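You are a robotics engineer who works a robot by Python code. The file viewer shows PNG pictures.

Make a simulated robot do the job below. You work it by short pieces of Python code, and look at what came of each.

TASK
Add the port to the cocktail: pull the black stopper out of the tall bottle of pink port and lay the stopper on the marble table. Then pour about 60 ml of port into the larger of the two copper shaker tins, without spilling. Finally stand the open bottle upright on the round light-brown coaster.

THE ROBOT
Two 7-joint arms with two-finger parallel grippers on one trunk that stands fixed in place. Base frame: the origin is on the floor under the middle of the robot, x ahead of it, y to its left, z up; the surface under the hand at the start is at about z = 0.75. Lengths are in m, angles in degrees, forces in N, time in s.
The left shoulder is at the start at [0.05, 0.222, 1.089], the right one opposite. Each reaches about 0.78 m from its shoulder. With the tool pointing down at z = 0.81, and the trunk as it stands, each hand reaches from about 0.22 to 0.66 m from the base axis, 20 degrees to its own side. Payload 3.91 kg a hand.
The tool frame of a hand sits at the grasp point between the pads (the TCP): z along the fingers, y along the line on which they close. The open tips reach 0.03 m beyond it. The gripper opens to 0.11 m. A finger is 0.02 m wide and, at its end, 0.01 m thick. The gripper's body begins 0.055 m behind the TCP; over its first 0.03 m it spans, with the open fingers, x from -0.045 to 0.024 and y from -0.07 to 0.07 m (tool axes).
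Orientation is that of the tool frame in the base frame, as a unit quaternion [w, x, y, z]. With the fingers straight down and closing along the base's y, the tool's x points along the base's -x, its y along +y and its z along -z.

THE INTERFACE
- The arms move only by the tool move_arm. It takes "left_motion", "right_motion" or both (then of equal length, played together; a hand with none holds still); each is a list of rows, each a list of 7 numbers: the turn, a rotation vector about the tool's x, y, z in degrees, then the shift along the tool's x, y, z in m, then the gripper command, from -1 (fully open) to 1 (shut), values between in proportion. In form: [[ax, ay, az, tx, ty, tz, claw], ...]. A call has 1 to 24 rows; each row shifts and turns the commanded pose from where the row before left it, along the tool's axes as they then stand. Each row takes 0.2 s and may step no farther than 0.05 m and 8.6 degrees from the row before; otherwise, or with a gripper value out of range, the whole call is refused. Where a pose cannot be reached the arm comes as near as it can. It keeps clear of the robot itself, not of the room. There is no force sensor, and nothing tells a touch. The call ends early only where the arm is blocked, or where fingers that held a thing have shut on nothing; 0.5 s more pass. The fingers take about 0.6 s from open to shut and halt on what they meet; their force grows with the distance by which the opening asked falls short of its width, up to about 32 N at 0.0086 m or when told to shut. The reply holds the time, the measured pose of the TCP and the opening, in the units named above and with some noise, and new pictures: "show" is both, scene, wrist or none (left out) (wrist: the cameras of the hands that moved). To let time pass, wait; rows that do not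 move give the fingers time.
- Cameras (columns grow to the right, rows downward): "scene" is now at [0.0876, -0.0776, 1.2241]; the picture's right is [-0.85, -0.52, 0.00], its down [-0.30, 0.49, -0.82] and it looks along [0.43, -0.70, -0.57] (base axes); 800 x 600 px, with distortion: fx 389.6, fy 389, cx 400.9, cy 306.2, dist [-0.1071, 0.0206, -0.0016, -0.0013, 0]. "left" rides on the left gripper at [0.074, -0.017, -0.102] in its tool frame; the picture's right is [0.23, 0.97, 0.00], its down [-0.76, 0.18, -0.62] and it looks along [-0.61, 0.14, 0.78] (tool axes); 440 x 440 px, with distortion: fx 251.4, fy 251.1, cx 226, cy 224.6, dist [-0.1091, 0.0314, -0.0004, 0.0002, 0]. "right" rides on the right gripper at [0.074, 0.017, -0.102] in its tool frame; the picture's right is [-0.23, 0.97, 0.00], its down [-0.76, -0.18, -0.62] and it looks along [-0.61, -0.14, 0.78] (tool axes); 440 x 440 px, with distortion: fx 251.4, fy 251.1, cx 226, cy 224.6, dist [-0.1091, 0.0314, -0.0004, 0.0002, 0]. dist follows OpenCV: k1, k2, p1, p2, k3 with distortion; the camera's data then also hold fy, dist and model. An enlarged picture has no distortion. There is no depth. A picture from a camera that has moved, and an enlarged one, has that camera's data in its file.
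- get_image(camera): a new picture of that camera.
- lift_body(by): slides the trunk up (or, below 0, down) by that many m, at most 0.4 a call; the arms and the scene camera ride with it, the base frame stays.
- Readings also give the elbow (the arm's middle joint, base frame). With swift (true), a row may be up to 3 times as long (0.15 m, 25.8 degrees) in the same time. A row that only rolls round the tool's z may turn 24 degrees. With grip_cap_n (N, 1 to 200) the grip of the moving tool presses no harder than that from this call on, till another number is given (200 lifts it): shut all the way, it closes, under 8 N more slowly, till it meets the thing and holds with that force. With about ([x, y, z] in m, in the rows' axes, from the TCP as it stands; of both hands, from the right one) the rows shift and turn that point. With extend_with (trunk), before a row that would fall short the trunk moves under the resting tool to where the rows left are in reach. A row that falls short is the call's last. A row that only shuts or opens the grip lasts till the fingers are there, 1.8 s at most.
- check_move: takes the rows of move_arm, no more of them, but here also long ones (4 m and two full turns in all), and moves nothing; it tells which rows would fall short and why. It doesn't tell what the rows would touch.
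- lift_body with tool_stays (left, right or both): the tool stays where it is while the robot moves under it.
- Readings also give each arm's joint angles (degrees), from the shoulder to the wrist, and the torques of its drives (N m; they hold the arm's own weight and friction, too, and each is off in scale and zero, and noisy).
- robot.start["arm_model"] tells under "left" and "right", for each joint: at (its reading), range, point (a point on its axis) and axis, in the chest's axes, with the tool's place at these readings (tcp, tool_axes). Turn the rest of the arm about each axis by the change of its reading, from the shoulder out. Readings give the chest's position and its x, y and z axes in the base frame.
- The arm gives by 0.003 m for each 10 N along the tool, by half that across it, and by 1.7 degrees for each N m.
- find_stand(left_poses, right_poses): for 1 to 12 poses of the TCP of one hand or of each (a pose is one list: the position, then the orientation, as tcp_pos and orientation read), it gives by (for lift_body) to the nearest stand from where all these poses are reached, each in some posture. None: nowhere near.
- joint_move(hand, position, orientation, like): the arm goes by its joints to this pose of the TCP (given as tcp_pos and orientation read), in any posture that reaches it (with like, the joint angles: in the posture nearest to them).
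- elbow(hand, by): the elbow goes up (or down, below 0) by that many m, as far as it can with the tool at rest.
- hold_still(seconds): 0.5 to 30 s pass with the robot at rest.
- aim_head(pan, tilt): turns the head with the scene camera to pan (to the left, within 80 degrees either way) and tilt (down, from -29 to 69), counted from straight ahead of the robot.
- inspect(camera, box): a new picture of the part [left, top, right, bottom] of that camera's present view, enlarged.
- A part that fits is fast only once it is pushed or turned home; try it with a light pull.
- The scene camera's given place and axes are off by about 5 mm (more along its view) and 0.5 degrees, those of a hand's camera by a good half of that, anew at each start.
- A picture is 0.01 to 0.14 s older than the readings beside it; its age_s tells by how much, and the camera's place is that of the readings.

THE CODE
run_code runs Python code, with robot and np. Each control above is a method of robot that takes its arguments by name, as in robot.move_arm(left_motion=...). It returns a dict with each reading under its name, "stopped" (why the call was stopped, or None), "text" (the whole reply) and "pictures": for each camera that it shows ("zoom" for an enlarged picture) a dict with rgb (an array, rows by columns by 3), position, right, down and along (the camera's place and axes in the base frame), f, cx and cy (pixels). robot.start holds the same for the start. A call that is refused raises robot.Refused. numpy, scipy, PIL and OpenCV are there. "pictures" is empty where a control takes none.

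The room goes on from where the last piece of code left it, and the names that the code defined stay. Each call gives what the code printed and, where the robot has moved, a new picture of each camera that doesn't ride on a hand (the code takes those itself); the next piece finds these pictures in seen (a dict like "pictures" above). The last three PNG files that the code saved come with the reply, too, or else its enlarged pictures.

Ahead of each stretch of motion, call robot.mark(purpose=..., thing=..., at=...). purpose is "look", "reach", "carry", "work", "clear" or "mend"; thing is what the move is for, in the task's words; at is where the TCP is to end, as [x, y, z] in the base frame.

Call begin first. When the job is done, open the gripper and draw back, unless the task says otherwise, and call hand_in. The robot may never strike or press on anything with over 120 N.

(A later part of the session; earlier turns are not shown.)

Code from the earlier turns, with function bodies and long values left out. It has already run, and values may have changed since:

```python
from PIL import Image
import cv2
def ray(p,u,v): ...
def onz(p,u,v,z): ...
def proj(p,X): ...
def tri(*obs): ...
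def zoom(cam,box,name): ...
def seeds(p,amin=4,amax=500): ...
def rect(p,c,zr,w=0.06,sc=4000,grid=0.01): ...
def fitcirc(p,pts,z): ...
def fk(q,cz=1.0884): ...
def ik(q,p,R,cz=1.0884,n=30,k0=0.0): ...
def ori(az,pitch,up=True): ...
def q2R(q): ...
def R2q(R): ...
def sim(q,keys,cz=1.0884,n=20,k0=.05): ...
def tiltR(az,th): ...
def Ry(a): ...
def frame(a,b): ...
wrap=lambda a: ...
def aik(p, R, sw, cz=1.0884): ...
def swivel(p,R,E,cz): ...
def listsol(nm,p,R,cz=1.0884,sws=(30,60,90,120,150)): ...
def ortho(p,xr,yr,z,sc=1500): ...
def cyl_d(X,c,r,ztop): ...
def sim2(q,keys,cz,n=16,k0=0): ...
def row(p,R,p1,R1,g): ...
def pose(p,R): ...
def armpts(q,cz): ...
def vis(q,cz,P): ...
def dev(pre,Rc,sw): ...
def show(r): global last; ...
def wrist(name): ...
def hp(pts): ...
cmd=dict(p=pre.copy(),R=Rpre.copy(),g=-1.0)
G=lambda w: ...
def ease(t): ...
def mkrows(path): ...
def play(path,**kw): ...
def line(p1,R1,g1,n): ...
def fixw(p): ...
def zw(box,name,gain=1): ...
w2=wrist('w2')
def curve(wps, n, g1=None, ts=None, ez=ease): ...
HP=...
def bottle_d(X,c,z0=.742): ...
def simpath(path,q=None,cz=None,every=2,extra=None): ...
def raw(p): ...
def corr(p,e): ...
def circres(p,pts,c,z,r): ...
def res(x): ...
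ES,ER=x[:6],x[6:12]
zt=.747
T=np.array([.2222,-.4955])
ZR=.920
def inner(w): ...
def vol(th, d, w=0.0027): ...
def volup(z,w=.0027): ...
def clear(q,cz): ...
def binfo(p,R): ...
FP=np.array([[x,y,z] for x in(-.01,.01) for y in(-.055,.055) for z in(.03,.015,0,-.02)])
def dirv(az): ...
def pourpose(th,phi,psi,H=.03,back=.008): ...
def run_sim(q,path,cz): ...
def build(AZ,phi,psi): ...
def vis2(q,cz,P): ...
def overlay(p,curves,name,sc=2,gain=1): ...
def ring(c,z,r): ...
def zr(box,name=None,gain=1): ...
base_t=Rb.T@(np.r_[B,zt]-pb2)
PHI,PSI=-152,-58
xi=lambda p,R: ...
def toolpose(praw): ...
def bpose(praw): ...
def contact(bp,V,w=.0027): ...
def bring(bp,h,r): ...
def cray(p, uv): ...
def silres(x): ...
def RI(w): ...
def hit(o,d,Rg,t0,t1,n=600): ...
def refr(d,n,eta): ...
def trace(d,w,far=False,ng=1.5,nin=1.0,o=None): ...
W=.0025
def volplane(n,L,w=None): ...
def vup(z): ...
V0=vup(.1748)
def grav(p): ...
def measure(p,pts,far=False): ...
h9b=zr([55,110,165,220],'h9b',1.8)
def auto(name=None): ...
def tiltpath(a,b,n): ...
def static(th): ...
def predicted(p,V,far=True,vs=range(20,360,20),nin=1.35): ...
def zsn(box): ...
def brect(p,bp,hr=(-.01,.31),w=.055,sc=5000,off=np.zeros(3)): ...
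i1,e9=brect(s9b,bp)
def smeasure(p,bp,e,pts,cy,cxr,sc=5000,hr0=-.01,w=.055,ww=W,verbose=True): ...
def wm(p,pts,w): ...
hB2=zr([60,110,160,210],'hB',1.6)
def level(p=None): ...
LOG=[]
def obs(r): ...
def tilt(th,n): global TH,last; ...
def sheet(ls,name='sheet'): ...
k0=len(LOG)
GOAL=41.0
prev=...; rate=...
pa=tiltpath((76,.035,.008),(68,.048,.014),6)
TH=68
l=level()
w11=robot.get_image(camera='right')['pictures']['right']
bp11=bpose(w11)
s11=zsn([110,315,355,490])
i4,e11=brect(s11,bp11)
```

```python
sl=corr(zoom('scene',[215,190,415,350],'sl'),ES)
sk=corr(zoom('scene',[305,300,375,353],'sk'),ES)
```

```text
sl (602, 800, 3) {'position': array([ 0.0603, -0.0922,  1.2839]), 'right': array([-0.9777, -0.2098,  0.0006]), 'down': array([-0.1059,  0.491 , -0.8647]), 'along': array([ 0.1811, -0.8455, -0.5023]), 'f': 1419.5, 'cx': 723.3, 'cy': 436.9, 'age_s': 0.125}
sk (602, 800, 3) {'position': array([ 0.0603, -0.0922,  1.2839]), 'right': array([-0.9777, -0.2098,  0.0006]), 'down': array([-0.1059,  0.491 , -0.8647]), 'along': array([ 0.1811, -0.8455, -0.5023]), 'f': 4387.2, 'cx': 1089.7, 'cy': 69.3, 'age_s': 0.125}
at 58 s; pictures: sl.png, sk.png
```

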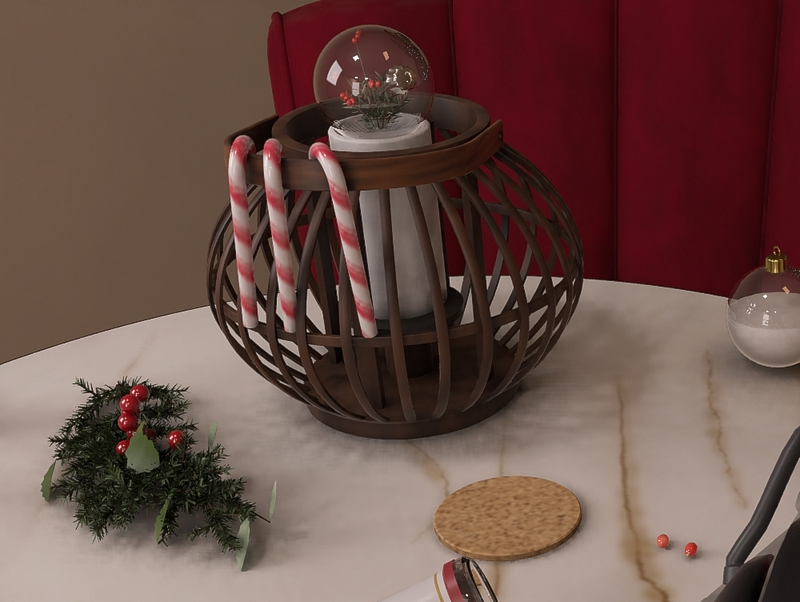

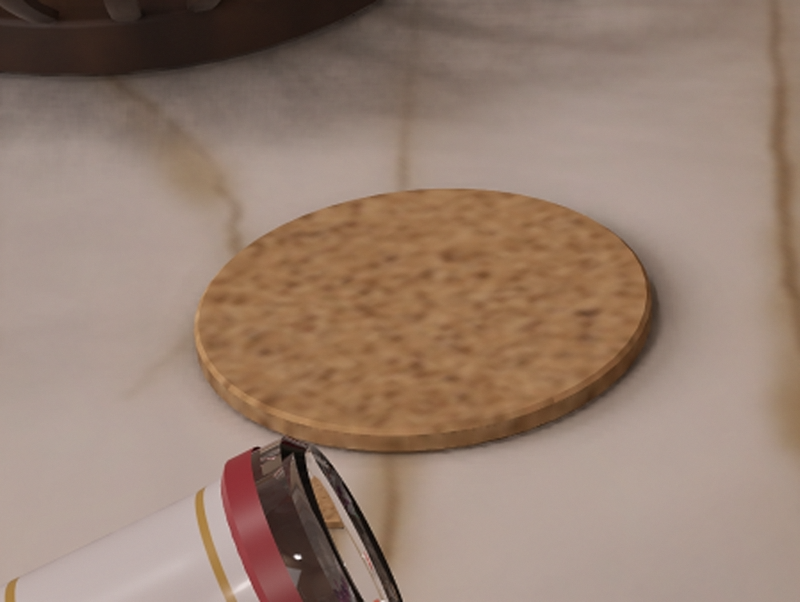

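```python
top=[(196,325),(225,258),(320,208),(440,188),(550,203),(625,245),(650,295),(620,360),(520,413),(400,432),(290,420),(220,380)]
for z in (.751,.753):print(z,fitcirc(sk,top,z))
print('bottom',fitcirc(sk,[(205,375),(240,415),(320,446),(400,452),(500,438),(590,402),(645,345)],zt))
lb=fitcirc(sl,[(310,410),(335,430),(390,439),(440,434),(490,416),(521,390)],zt)[0];print('lantern base',lb)
for uv in [(207,275),(583,260)]:
    o,d=ray(sl,*uv);t_=(lb[:2]-o[:2])@d[:2]/(d[:2]@d[:2]);X=o+t_*d;print(X,np.linalg.norm(X[:2]-lb[:2]))
print('cane',tri((sl,370,333),(corr(w2,ER),762/2,425/2)),tri((sl,318,147),(corr(w2,ER),760/2,262/2)))
print('leaf',onz(sl,243,570,zt),onz(sl,275,485,zt+.02))
C=np.array([.3768,-.8615]);print('gap',np.linalg.norm(C-lb[:2]))
Rk=ori(-63,25);pk=np.r_[C,zt+.005]-Rk@base_t;print(pk)
def bp_(base,R):return (np.array(base)-R@base_t,R)
path_k=curve([([.412,-.445,.935],tiltR(PHI,42)@ori(-60,25)),([.415,-.56,.955],tiltR(PHI,12)@ori(-63,25)),([.385,-.72,.94],Rk),(pk+[-.004,.006,.028],Rk)],24)
qk=simpath(path_k,extra=xi);qk=simpath([(pk,Rk,1)],q=qk,extra=xi)
print(robot.check_move(right_motion=mkrows(path_k[:-1]+[(pk-[0,0,.004],Rk,1.)]))['text'])
```

```text
0.751 (array([ 0.3773, -0.8613,  0.0497]), np.float64(0.0009876952980085868))
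0.753 (array([ 0.3761, -0.8584,  0.0495]), np.float64(0.0009839699149821537))
bottom (array([ 0.3766, -0.8606,  0.0501]), np.float64(0.000408290542123782))
lantern base [ 0.516  -1.0293  0.0854]
[ 0.6319 -0.952   0.8648] 0.1392948542356207
[ 0.3838 -1.0729  0.8495] 0.13921076518014933
cane (array([ 0.4816, -0.9025,  0.8588]), [np.float64(0.001864183756880315), np.float64(0.0018641837568805)]) (array([ 0.4974, -0.8951,  0.99  ]), [np.float64(0.00038769066953093617), np.float64(0.00038769066953108953)])
leaf [ 0.5236 -0.7664  0.747 ] [ 0.5348 -0.8375  0.767 ]
gap 0.21799222800023246
[ 0.3724 -0.8545  0.8568]
1 [ 0.391 -0.402  0.911] d 0.005 2.2 [  4  71 -47 129 -36 -90  -7] e 0.0000 elb [ 0.07 -0.5   1.03] clr 0.038 tilt 65.1 tin 0.040 low 0.832 hand 0.030
3 [ 0.4   -0.415  0.92 ] d 0.011 4.7 [  7  74 -45 129 -27 -89 -16] e 0.0000 elb [ 0.08 -0.5   1.05] clr 0.046 tilt 56.9 tin 0.069 low 0.831 hand 0.045
5 [ 0.411 -0.438  0.932] d 0.015 6.3 [ 12  78 -43 129 -14 -87 -28] e 0.0000 elb [ 0.08 -0.51  1.07] clr 0.058 tilt 44.9 tin 0.095 low 0.832 hand 0.055
7 [ 0.414 -0.476  0.944] d 0.022 7.4 [ 15  83 -41 126  -1 -85 -42] e 0.0000 elb [ 0.08 -0.52  1.1 ] clr 0.044 tilt 30.9 tin 0.104 low 0.834 hand 0.055
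9 [ 0.415 -0.532  0.954] d 0.030 6.8 [ 18  87 -39 119   9 -81 -57] e 0.0000 elb [ 0.07 -0.52  1.12] clr 0.049 tilt 16.6 tin 0.116 low 0.842 hand 0.045
11 [ 0.412 -0.595  0.954] d 0.033 3.7 [ 17  92 -40 110  14 -72 -65] e 0.0000 elb [ 0.07 -0.52  1.14] clr 0.064 tilt 8.0 tin 0.134 low 0.845 hand 0.042
13 [ 0.397 -0.663  0.948] d 0.035 2.6 [ 15  96 -42 100  16 -61 -69] e 0.0000 elb [ 0.06 -0.52  1.16] clr 0.075 tilt 2.0 tin 0.161 low 0.842 hand 0.065
15 [ 0.384 -0.726  0.939] d 0.031 0.4 [ 14  96 -44  88  16 -49 -71] e 0.0000 elb [ 0.06 -0.52  1.16] clr 0.078 tilt 0.0 tin 0.200 low 0.834 hand 0.111
17 [ 0.377 -0.777  0.923] d 0.026 0.0 [ 13  92 -44  74  16 -39 -74] e 0.0000 elb [ 0.07 -0.52  1.14] clr 0.084 tilt 0.0 tin 0.240 low 0.818 hand 0.147
19 [ 0.372 -0.816  0.903] d 0.020 0.0 [ 16  85 -43  60  15 -30 -81] e 0.0000 elb [ 0.08 -0.52  1.11] clr 0.082 tilt 0.0 tin 0.273 low 0.799 hand 0.179
21 [ 0.369 -0.84   0.89 ] d 0.012 0.0 [ 21  79 -42  49  17 -24 -90] e 0.0000 elb [ 0.09 -0.51  1.08] clr 0.073 tilt 0.0 tin 0.294 low 0.785 hand 0.201
23 [ 0.368 -0.848  0.885] d 0.002 0.0 [ 23  76 -43  44  18 -22 -93] e 0.0000 elb [ 0.1  -0.51  1.07] clr 0.069 tilt 0.0 tin 0.301 low 0.780 hand 0.208
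0 [ 0.372 -0.854  0.857] d 0.029 0.0 [ 29  69 -43  31  15 -16 -98] e 0.0000 elb [ 0.12 -0.5   1.04] clr 0.041 tilt 0.0 tin 0.308 low 0.752 hand 0.215
every row is in reach
at 58 s; pictures: scene
```

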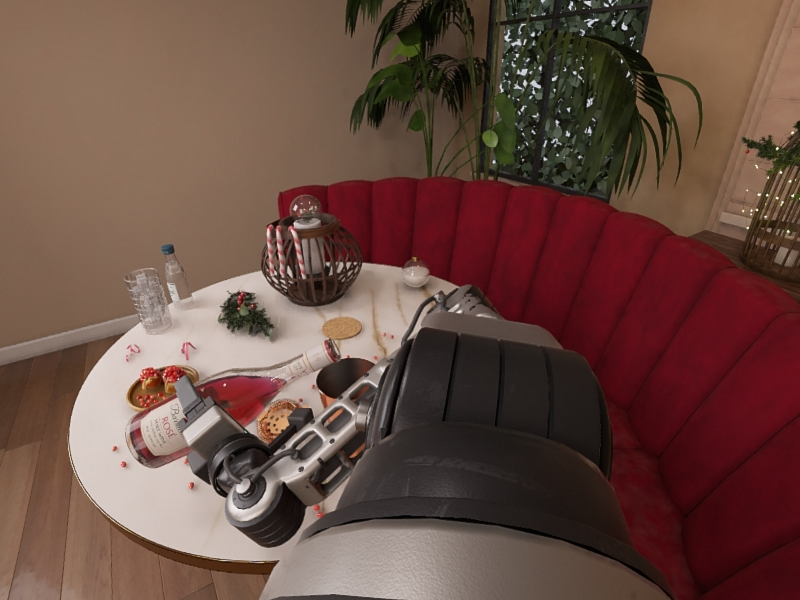

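```python
robot.mark(purpose='carry',thing='open bottle onto the round light-brown coaster',at=[float(v) for v in pk])
r12=play(path_k)
w12=wrist('w12');g12=zr([60,0,290,230],'g12',1.3)
s12=corr(zoom('scene',[230,170,470,350],'s12'),ES)
```

```text
t 63.0 stop None p [0.3683, -0.8482, 0.8849] q [0.28, 0.719, -0.441, 0.458] open 0.0807 
 j [21.7, 76.9, -41.1, 44.8, 17.7, -22.0, -93.3] tq [6.87, 26.48, 8.73, -0.1, -0.73, 0.16, -0.08] elb [0.0936, -0.5118, 1.0737] cz 1.1407 sw 104 clr 0.070
 err [-0.0001  0.0003  0.0001] [ 0.08 -0.04  0.  ]
s12 (602, 800, 3) {'position': array([ 0.0603, -0.093 ,  1.2839]), 'right': array([-0.9777, -0.2098,  0.0004]), 'down': array([-0.1058,  0.4917, -0.8643]), 'along': array([ 0.1811, -0.8451, -0.503 ]), 'f': 1262.8, 'cx': 571.5, 'cy': 455.7, 'age_s': 0.109}
at 63 s; pictures: scene, w12.png, g12.png, s12.png
```

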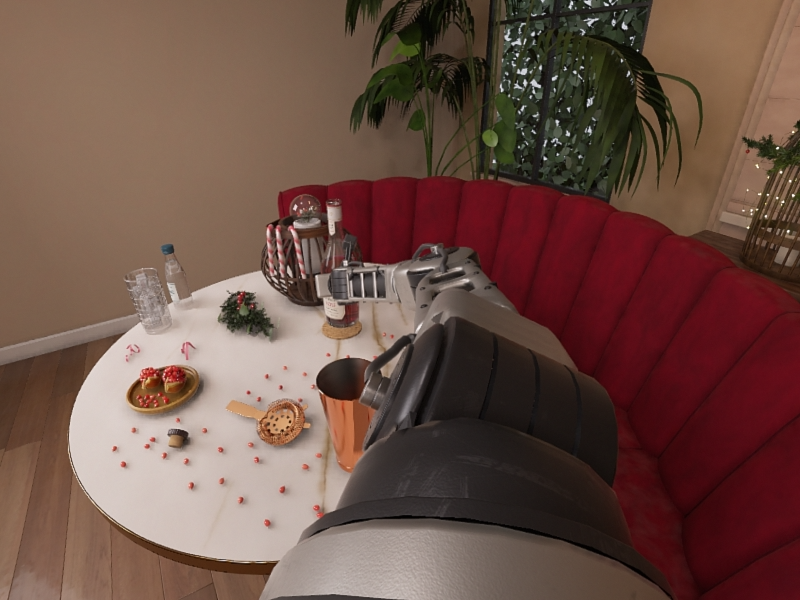

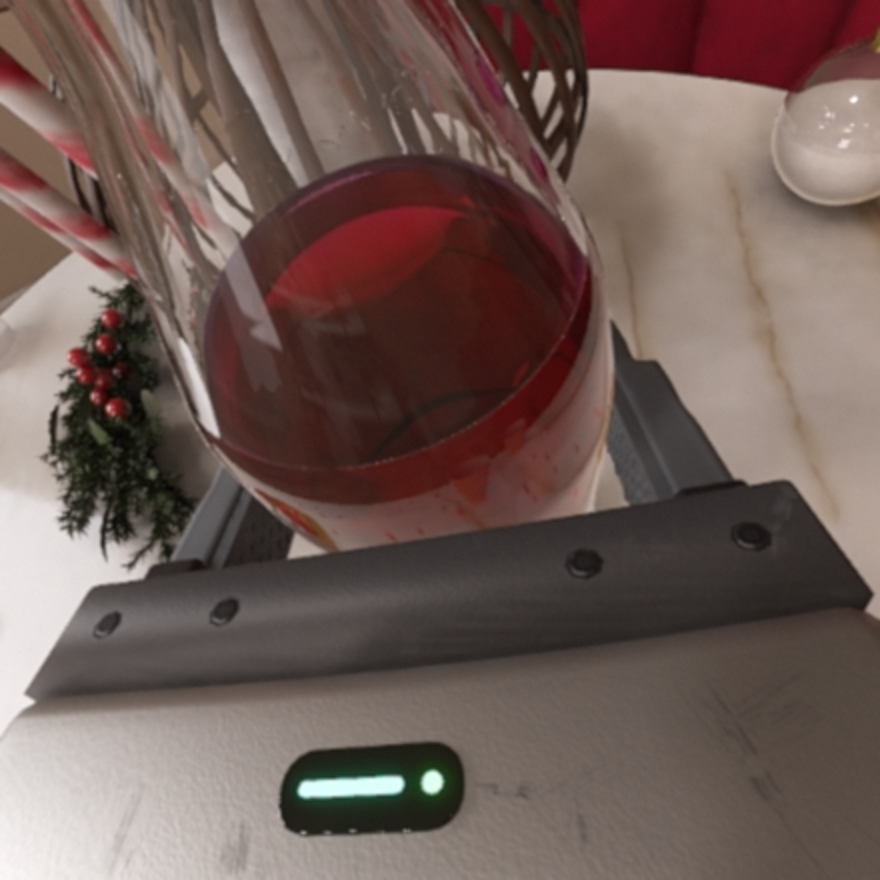

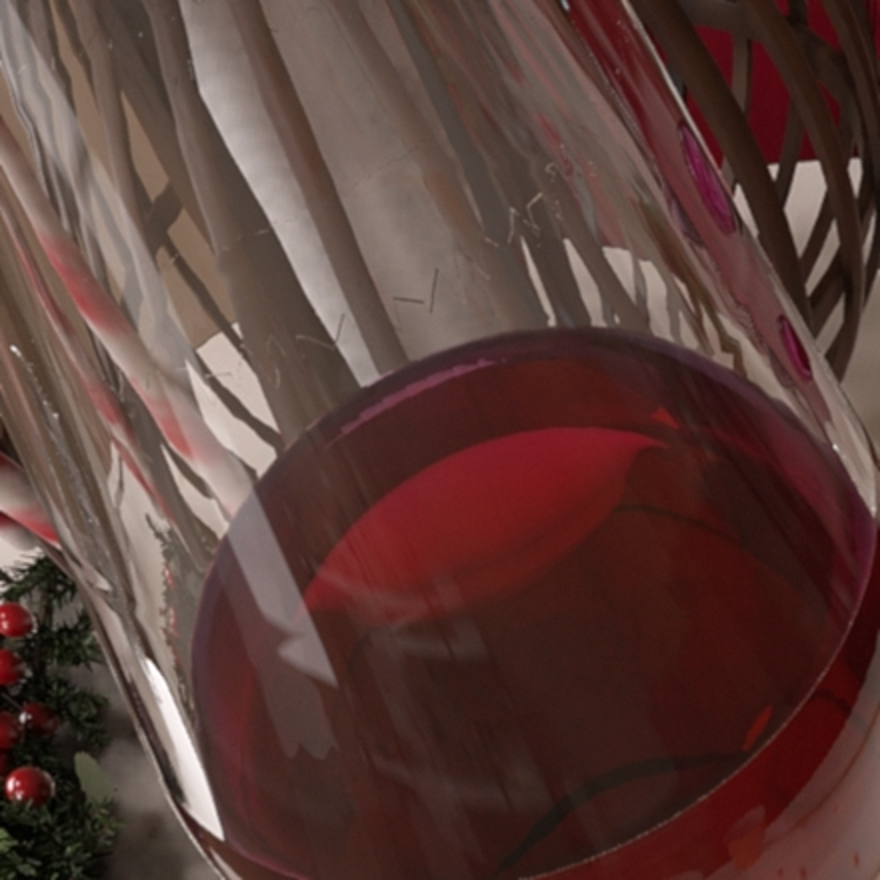

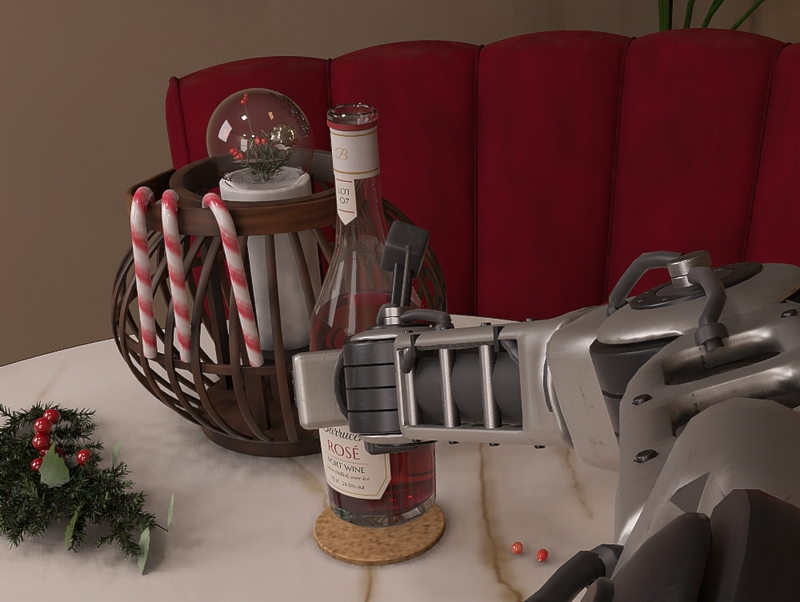

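```python
nr=[trace(cray(g12,x),W)[2] for x in hp([(550,872),(620,845),(700,800),(770,740),(830,665),(862,595)])]
fr=[trace(cray(g12,x),W,True)[2] for x in hp([(260,480),(340,405),(440,352),(560,327),(660,338),(760,382)])]
print(np.round(nr,4),np.round(fr,4),'poured',V0-vup(np.mean(nr)),V0-vup(np.mean(fr)))
sb=corr(zoom('scene',[305,292,380,348],'sb'),ES)
bp12=bpose(w12);print(bp12[0],bp12[1],bp12[4])
b=cmd['p']+cmd['R']@base_t;print(b,proj(s12,[b+[0,0,.292]]))
overlay(sb,[(ring(b,b[2],.039),(0,255,0)),(ring(b,b[2]+.01,.042),(0,255,255)),(ring(C,.7515,.05),(255,255,0))],'sb',sc=1);
```

```text
[0.1526 0.1526 0.1525 0.1526 0.1525 0.1526] [0.1525 0.1527 0.1528 0.1529 0.1525 0.1523] poured 62.13957704570214 61.959862879277125
sb (602, 800, 3) {'position': array([ 0.0603, -0.093 ,  1.2839]), 'right': array([-0.9777, -0.2098,  0.0004]), 'down': array([-0.1058,  0.4917, -0.8643]), 'along': array([ 0.1811, -0.8451, -0.503 ]), 'f': 4116.0, 'cx': 1020.5, 'cy': 152.9, 'age_s': 0.109}
[ 0.3724 -0.8545  0.7801] [0.003  0.0029 1.    ] 0.23911456402253153
[ 0.3728 -0.8555  0.78  ] [[345.447  105.2404]]
at 63 s; pictures: sb.png
```

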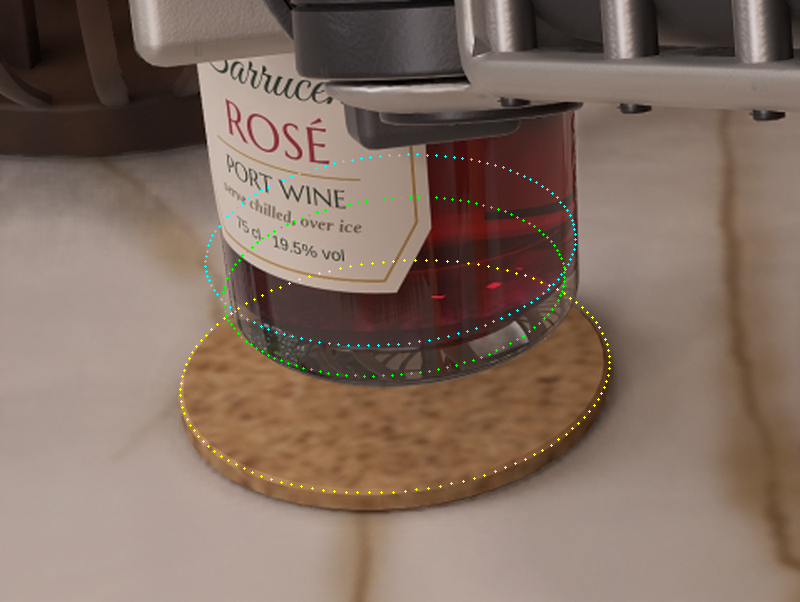

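```python
pk2=pk+[.0015,0,-.0005]
robot.mark(purpose='carry',thing='open bottle onto the round light-brown coaster',at=[float(v) for v in pk2])
r13=play(curve([(pk2+[-.0005,.001,.012],Rk),(pk2,Rk)],8))
sb=corr(zoom('scene',[305,292,380,348],'sb'),ES)
overlay(sb,[(ring(C,.7515,.039),(0,255,0)),(ring(C,.7515,.05),(255,255,0))],'sb',sc=1);
pr=curve([(pk2-.05*Rk[:,2]+[0,0,.003],Rk),(pk2-.125*Rk[:,2]+[0,0,.05],Rk)],8,g1=-1)
simpath(pr,extra=lambda p,R:'bot %.3f tin %.3f'%(bottle_d(p+np.vstack([HP,FP])@R.T,C,.7515).min(),cyl_d(p+HP@R.T,T,.047,ZR).min()));
```

```text
t 64.8 stop None p [0.3731, -0.8551, 0.858] q [0.28, 0.718, -0.441, 0.459] open 0.0807 
 j [29.0, 69.0, -41.8, 32.1, 15.4, -16.5, -98.9] tq [6.34, 22.73, 5.99, 1.43, -0.51, 0.59, -0.1] elb [0.1196, -0.4977, 1.045] cz 1.1407 sw 97 clr 0.042
 err [-0.0008 -0.0006  0.0017] [-0.   -0.18 -0.02]
sb (602, 800, 3) {'position': array([ 0.0601, -0.0926,  1.284 ]), 'right': array([-0.9777, -0.2098,  0.0002]), 'down': array([-0.1056,  0.4914, -0.8645]), 'along': array([ 0.1813, -0.8453, -0.5026]), 'f': 4116.0, 'cx': 1020.5, 'cy': 152.9, 'age_s': 0.114}
1 [ 0.364 -0.835  0.866] d 0.017 0.0 [ 16  76 -38  48  11 -24 -85] e 0.0000 elb [ 0.09 -0.51  1.07] clr 0.055 bot 0.011 tin 0.194
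3 [ 0.344 -0.797  0.897] d 0.029 0.0 [  0  93 -41  71   9 -33 -60] e 0.0000 elb [ 0.07 -0.52  1.14] clr 0.075 bot 0.029 tin 0.151
5 [ 0.328 -0.764  0.939] d 0.026 0.0 [  0 108 -49  87  10 -37 -48] e 0.0000 elb [ 0.06 -0.51  1.22] clr 0.080 bot 0.065 tin 0.119
7 [ 0.323 -0.754  0.959] d 0.006 0.0 [  1 113 -52  92  12 -38 -46] e 0.0000 elb [ 0.06 -0.5   1.24] clr 0.092 bot 0.082 tin 0.114
at 65 s; pictures: scene, sb.png
```

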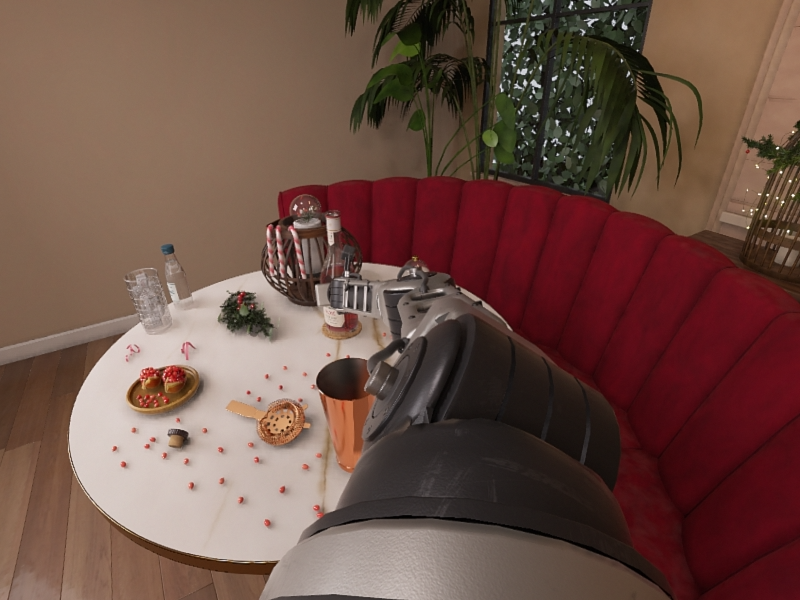

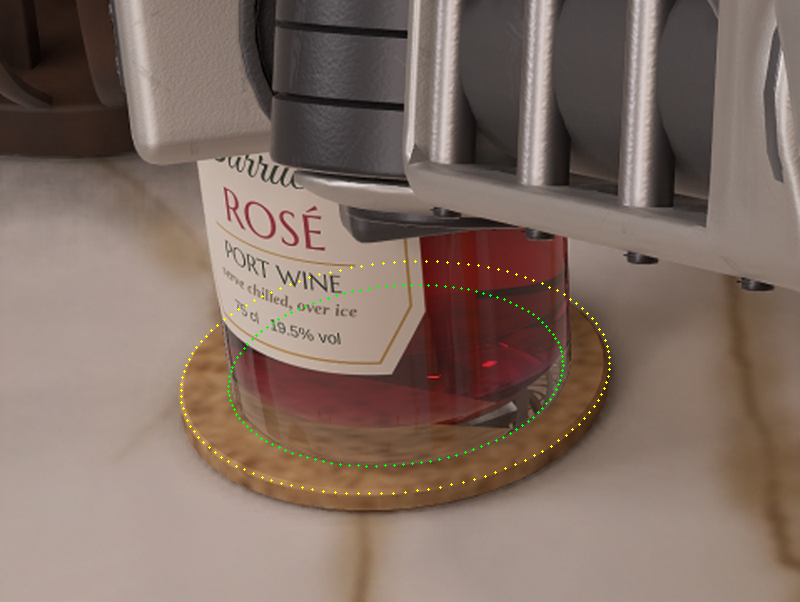

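```python
robot.mark(purpose='clear',thing='open bottle',at=[float(v) for v in pr[-1][0]])
path=[(pk2,Rk,G(.086)),(pk2,Rk,-1.0)]+[(p,R,-1.0) for p,R,g in pr]
r14=play(path)
f1=zoom('scene',[230,190,450,355],'f1')
f2=zoom('scene',[140,345,400,540],'f2')
w14=wrist('w14')
```

```text
t 68.3 stop None p [0.3213, -0.7541, 0.9581] q [0.28, 0.717, -0.442, 0.459] open 0.1094 
 j [0.2, 112.7, -51.4, 91.6, 10.9, -38.1, -44.3] tq [3.03, 17.17, 4.74, -1.63, -0.33, -0.86, -0.09] elb [0.0612, -0.5026, 1.2426] cz 1.1412 sw 143 clr 0.091
 err [-0.0012 -0.0006 -0.001 ] [ 0.02 -0.26 -0.15]
f1 (602, 800, 3) {'position': array([ 0.0596, -0.0916,  1.2841]), 'right': array([-0.9777, -0.2098,  0.    ]), 'down': array([-0.1052,  0.4905, -0.8651]), 'along': array([ 0.1815, -0.8458, -0.5016]), 'f': 1381.4, 'cx': 623.2, 'cy': 423.8, 'age_s': 0.109}
f2 (602, 800, 3) {'position': array([ 0.0596, -0.0916,  1.2841]), 'right': array([-0.9777, -0.2098,  0.    ]), 'down': array([-0.1052,  0.4905, -0.8651]), 'along': array([ 0.1815, -0.8458, -0.5016]), 'f': 1077.7, 'cx': 794.4, 'cy': -107.7, 'age_s': 0.109}
at 68 s; pictures: scene, f1.png, f2.png, w14.png
```

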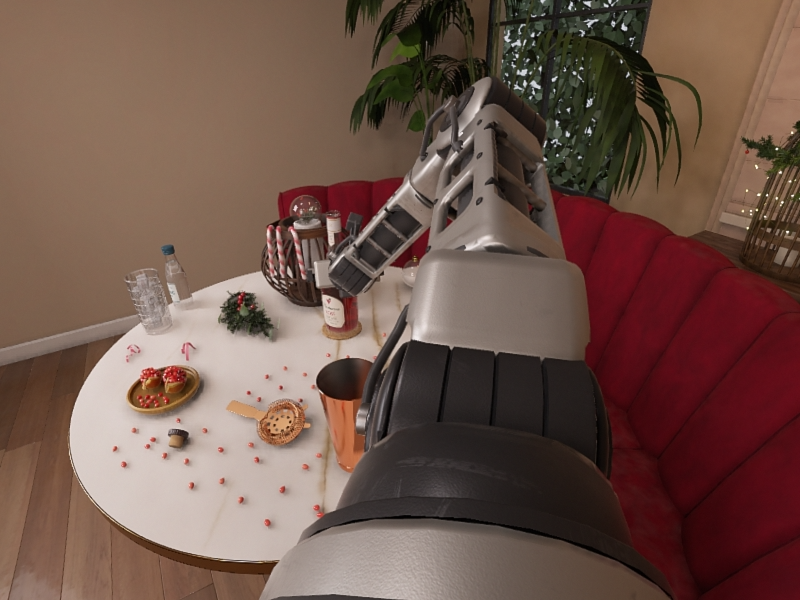

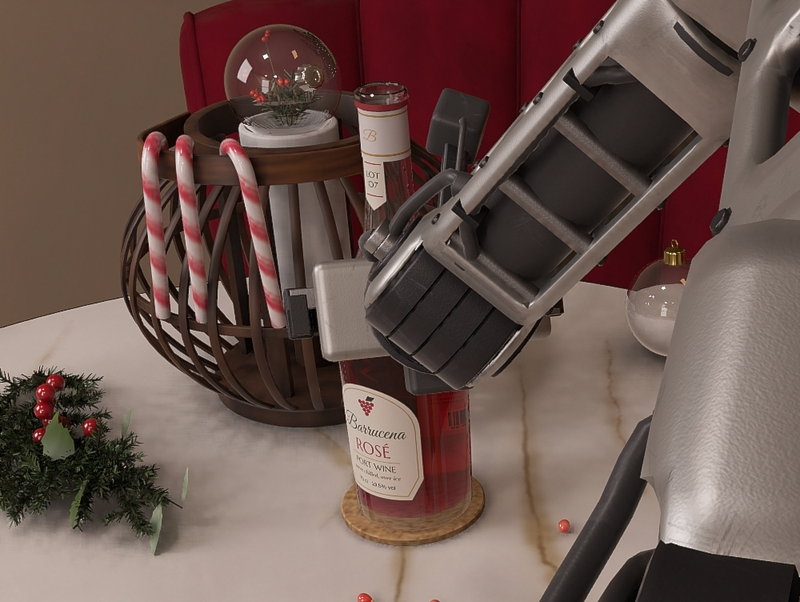

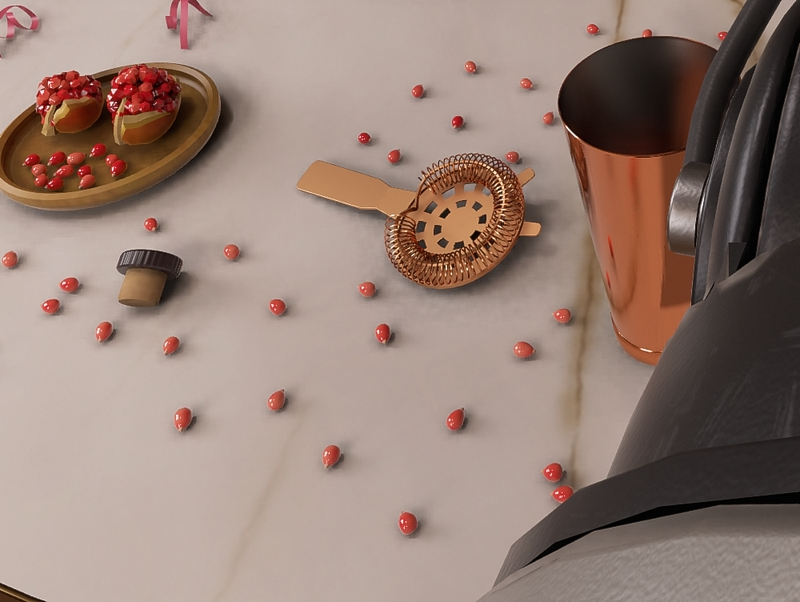

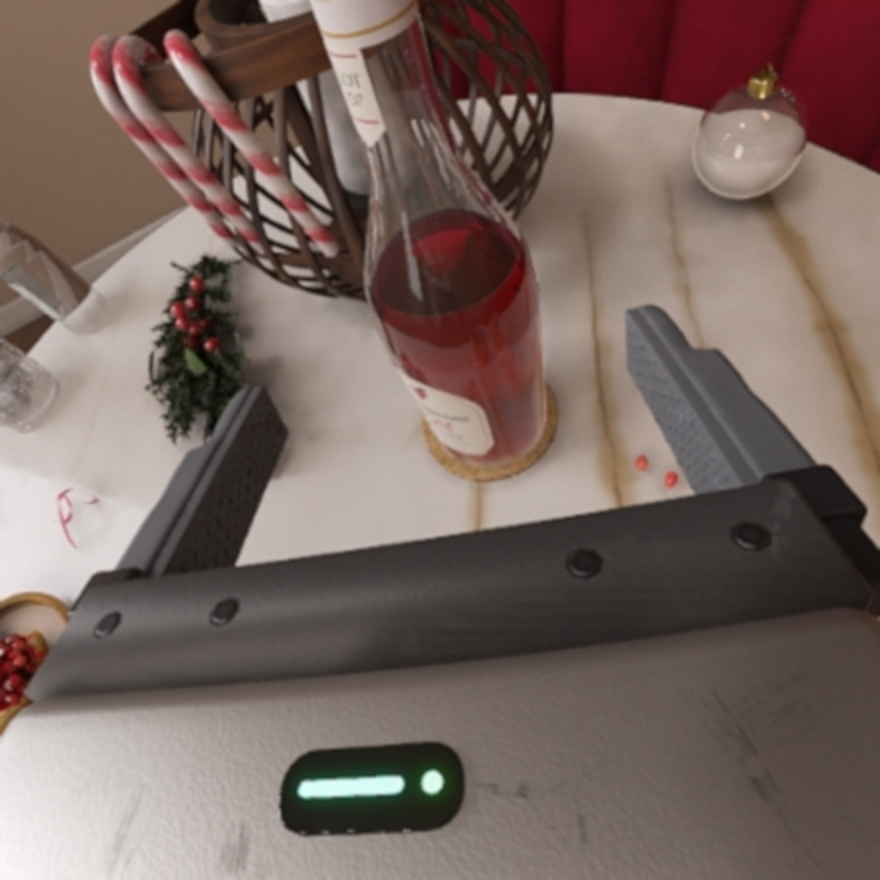

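Request:
hand_in()

```text
Handed in.
```

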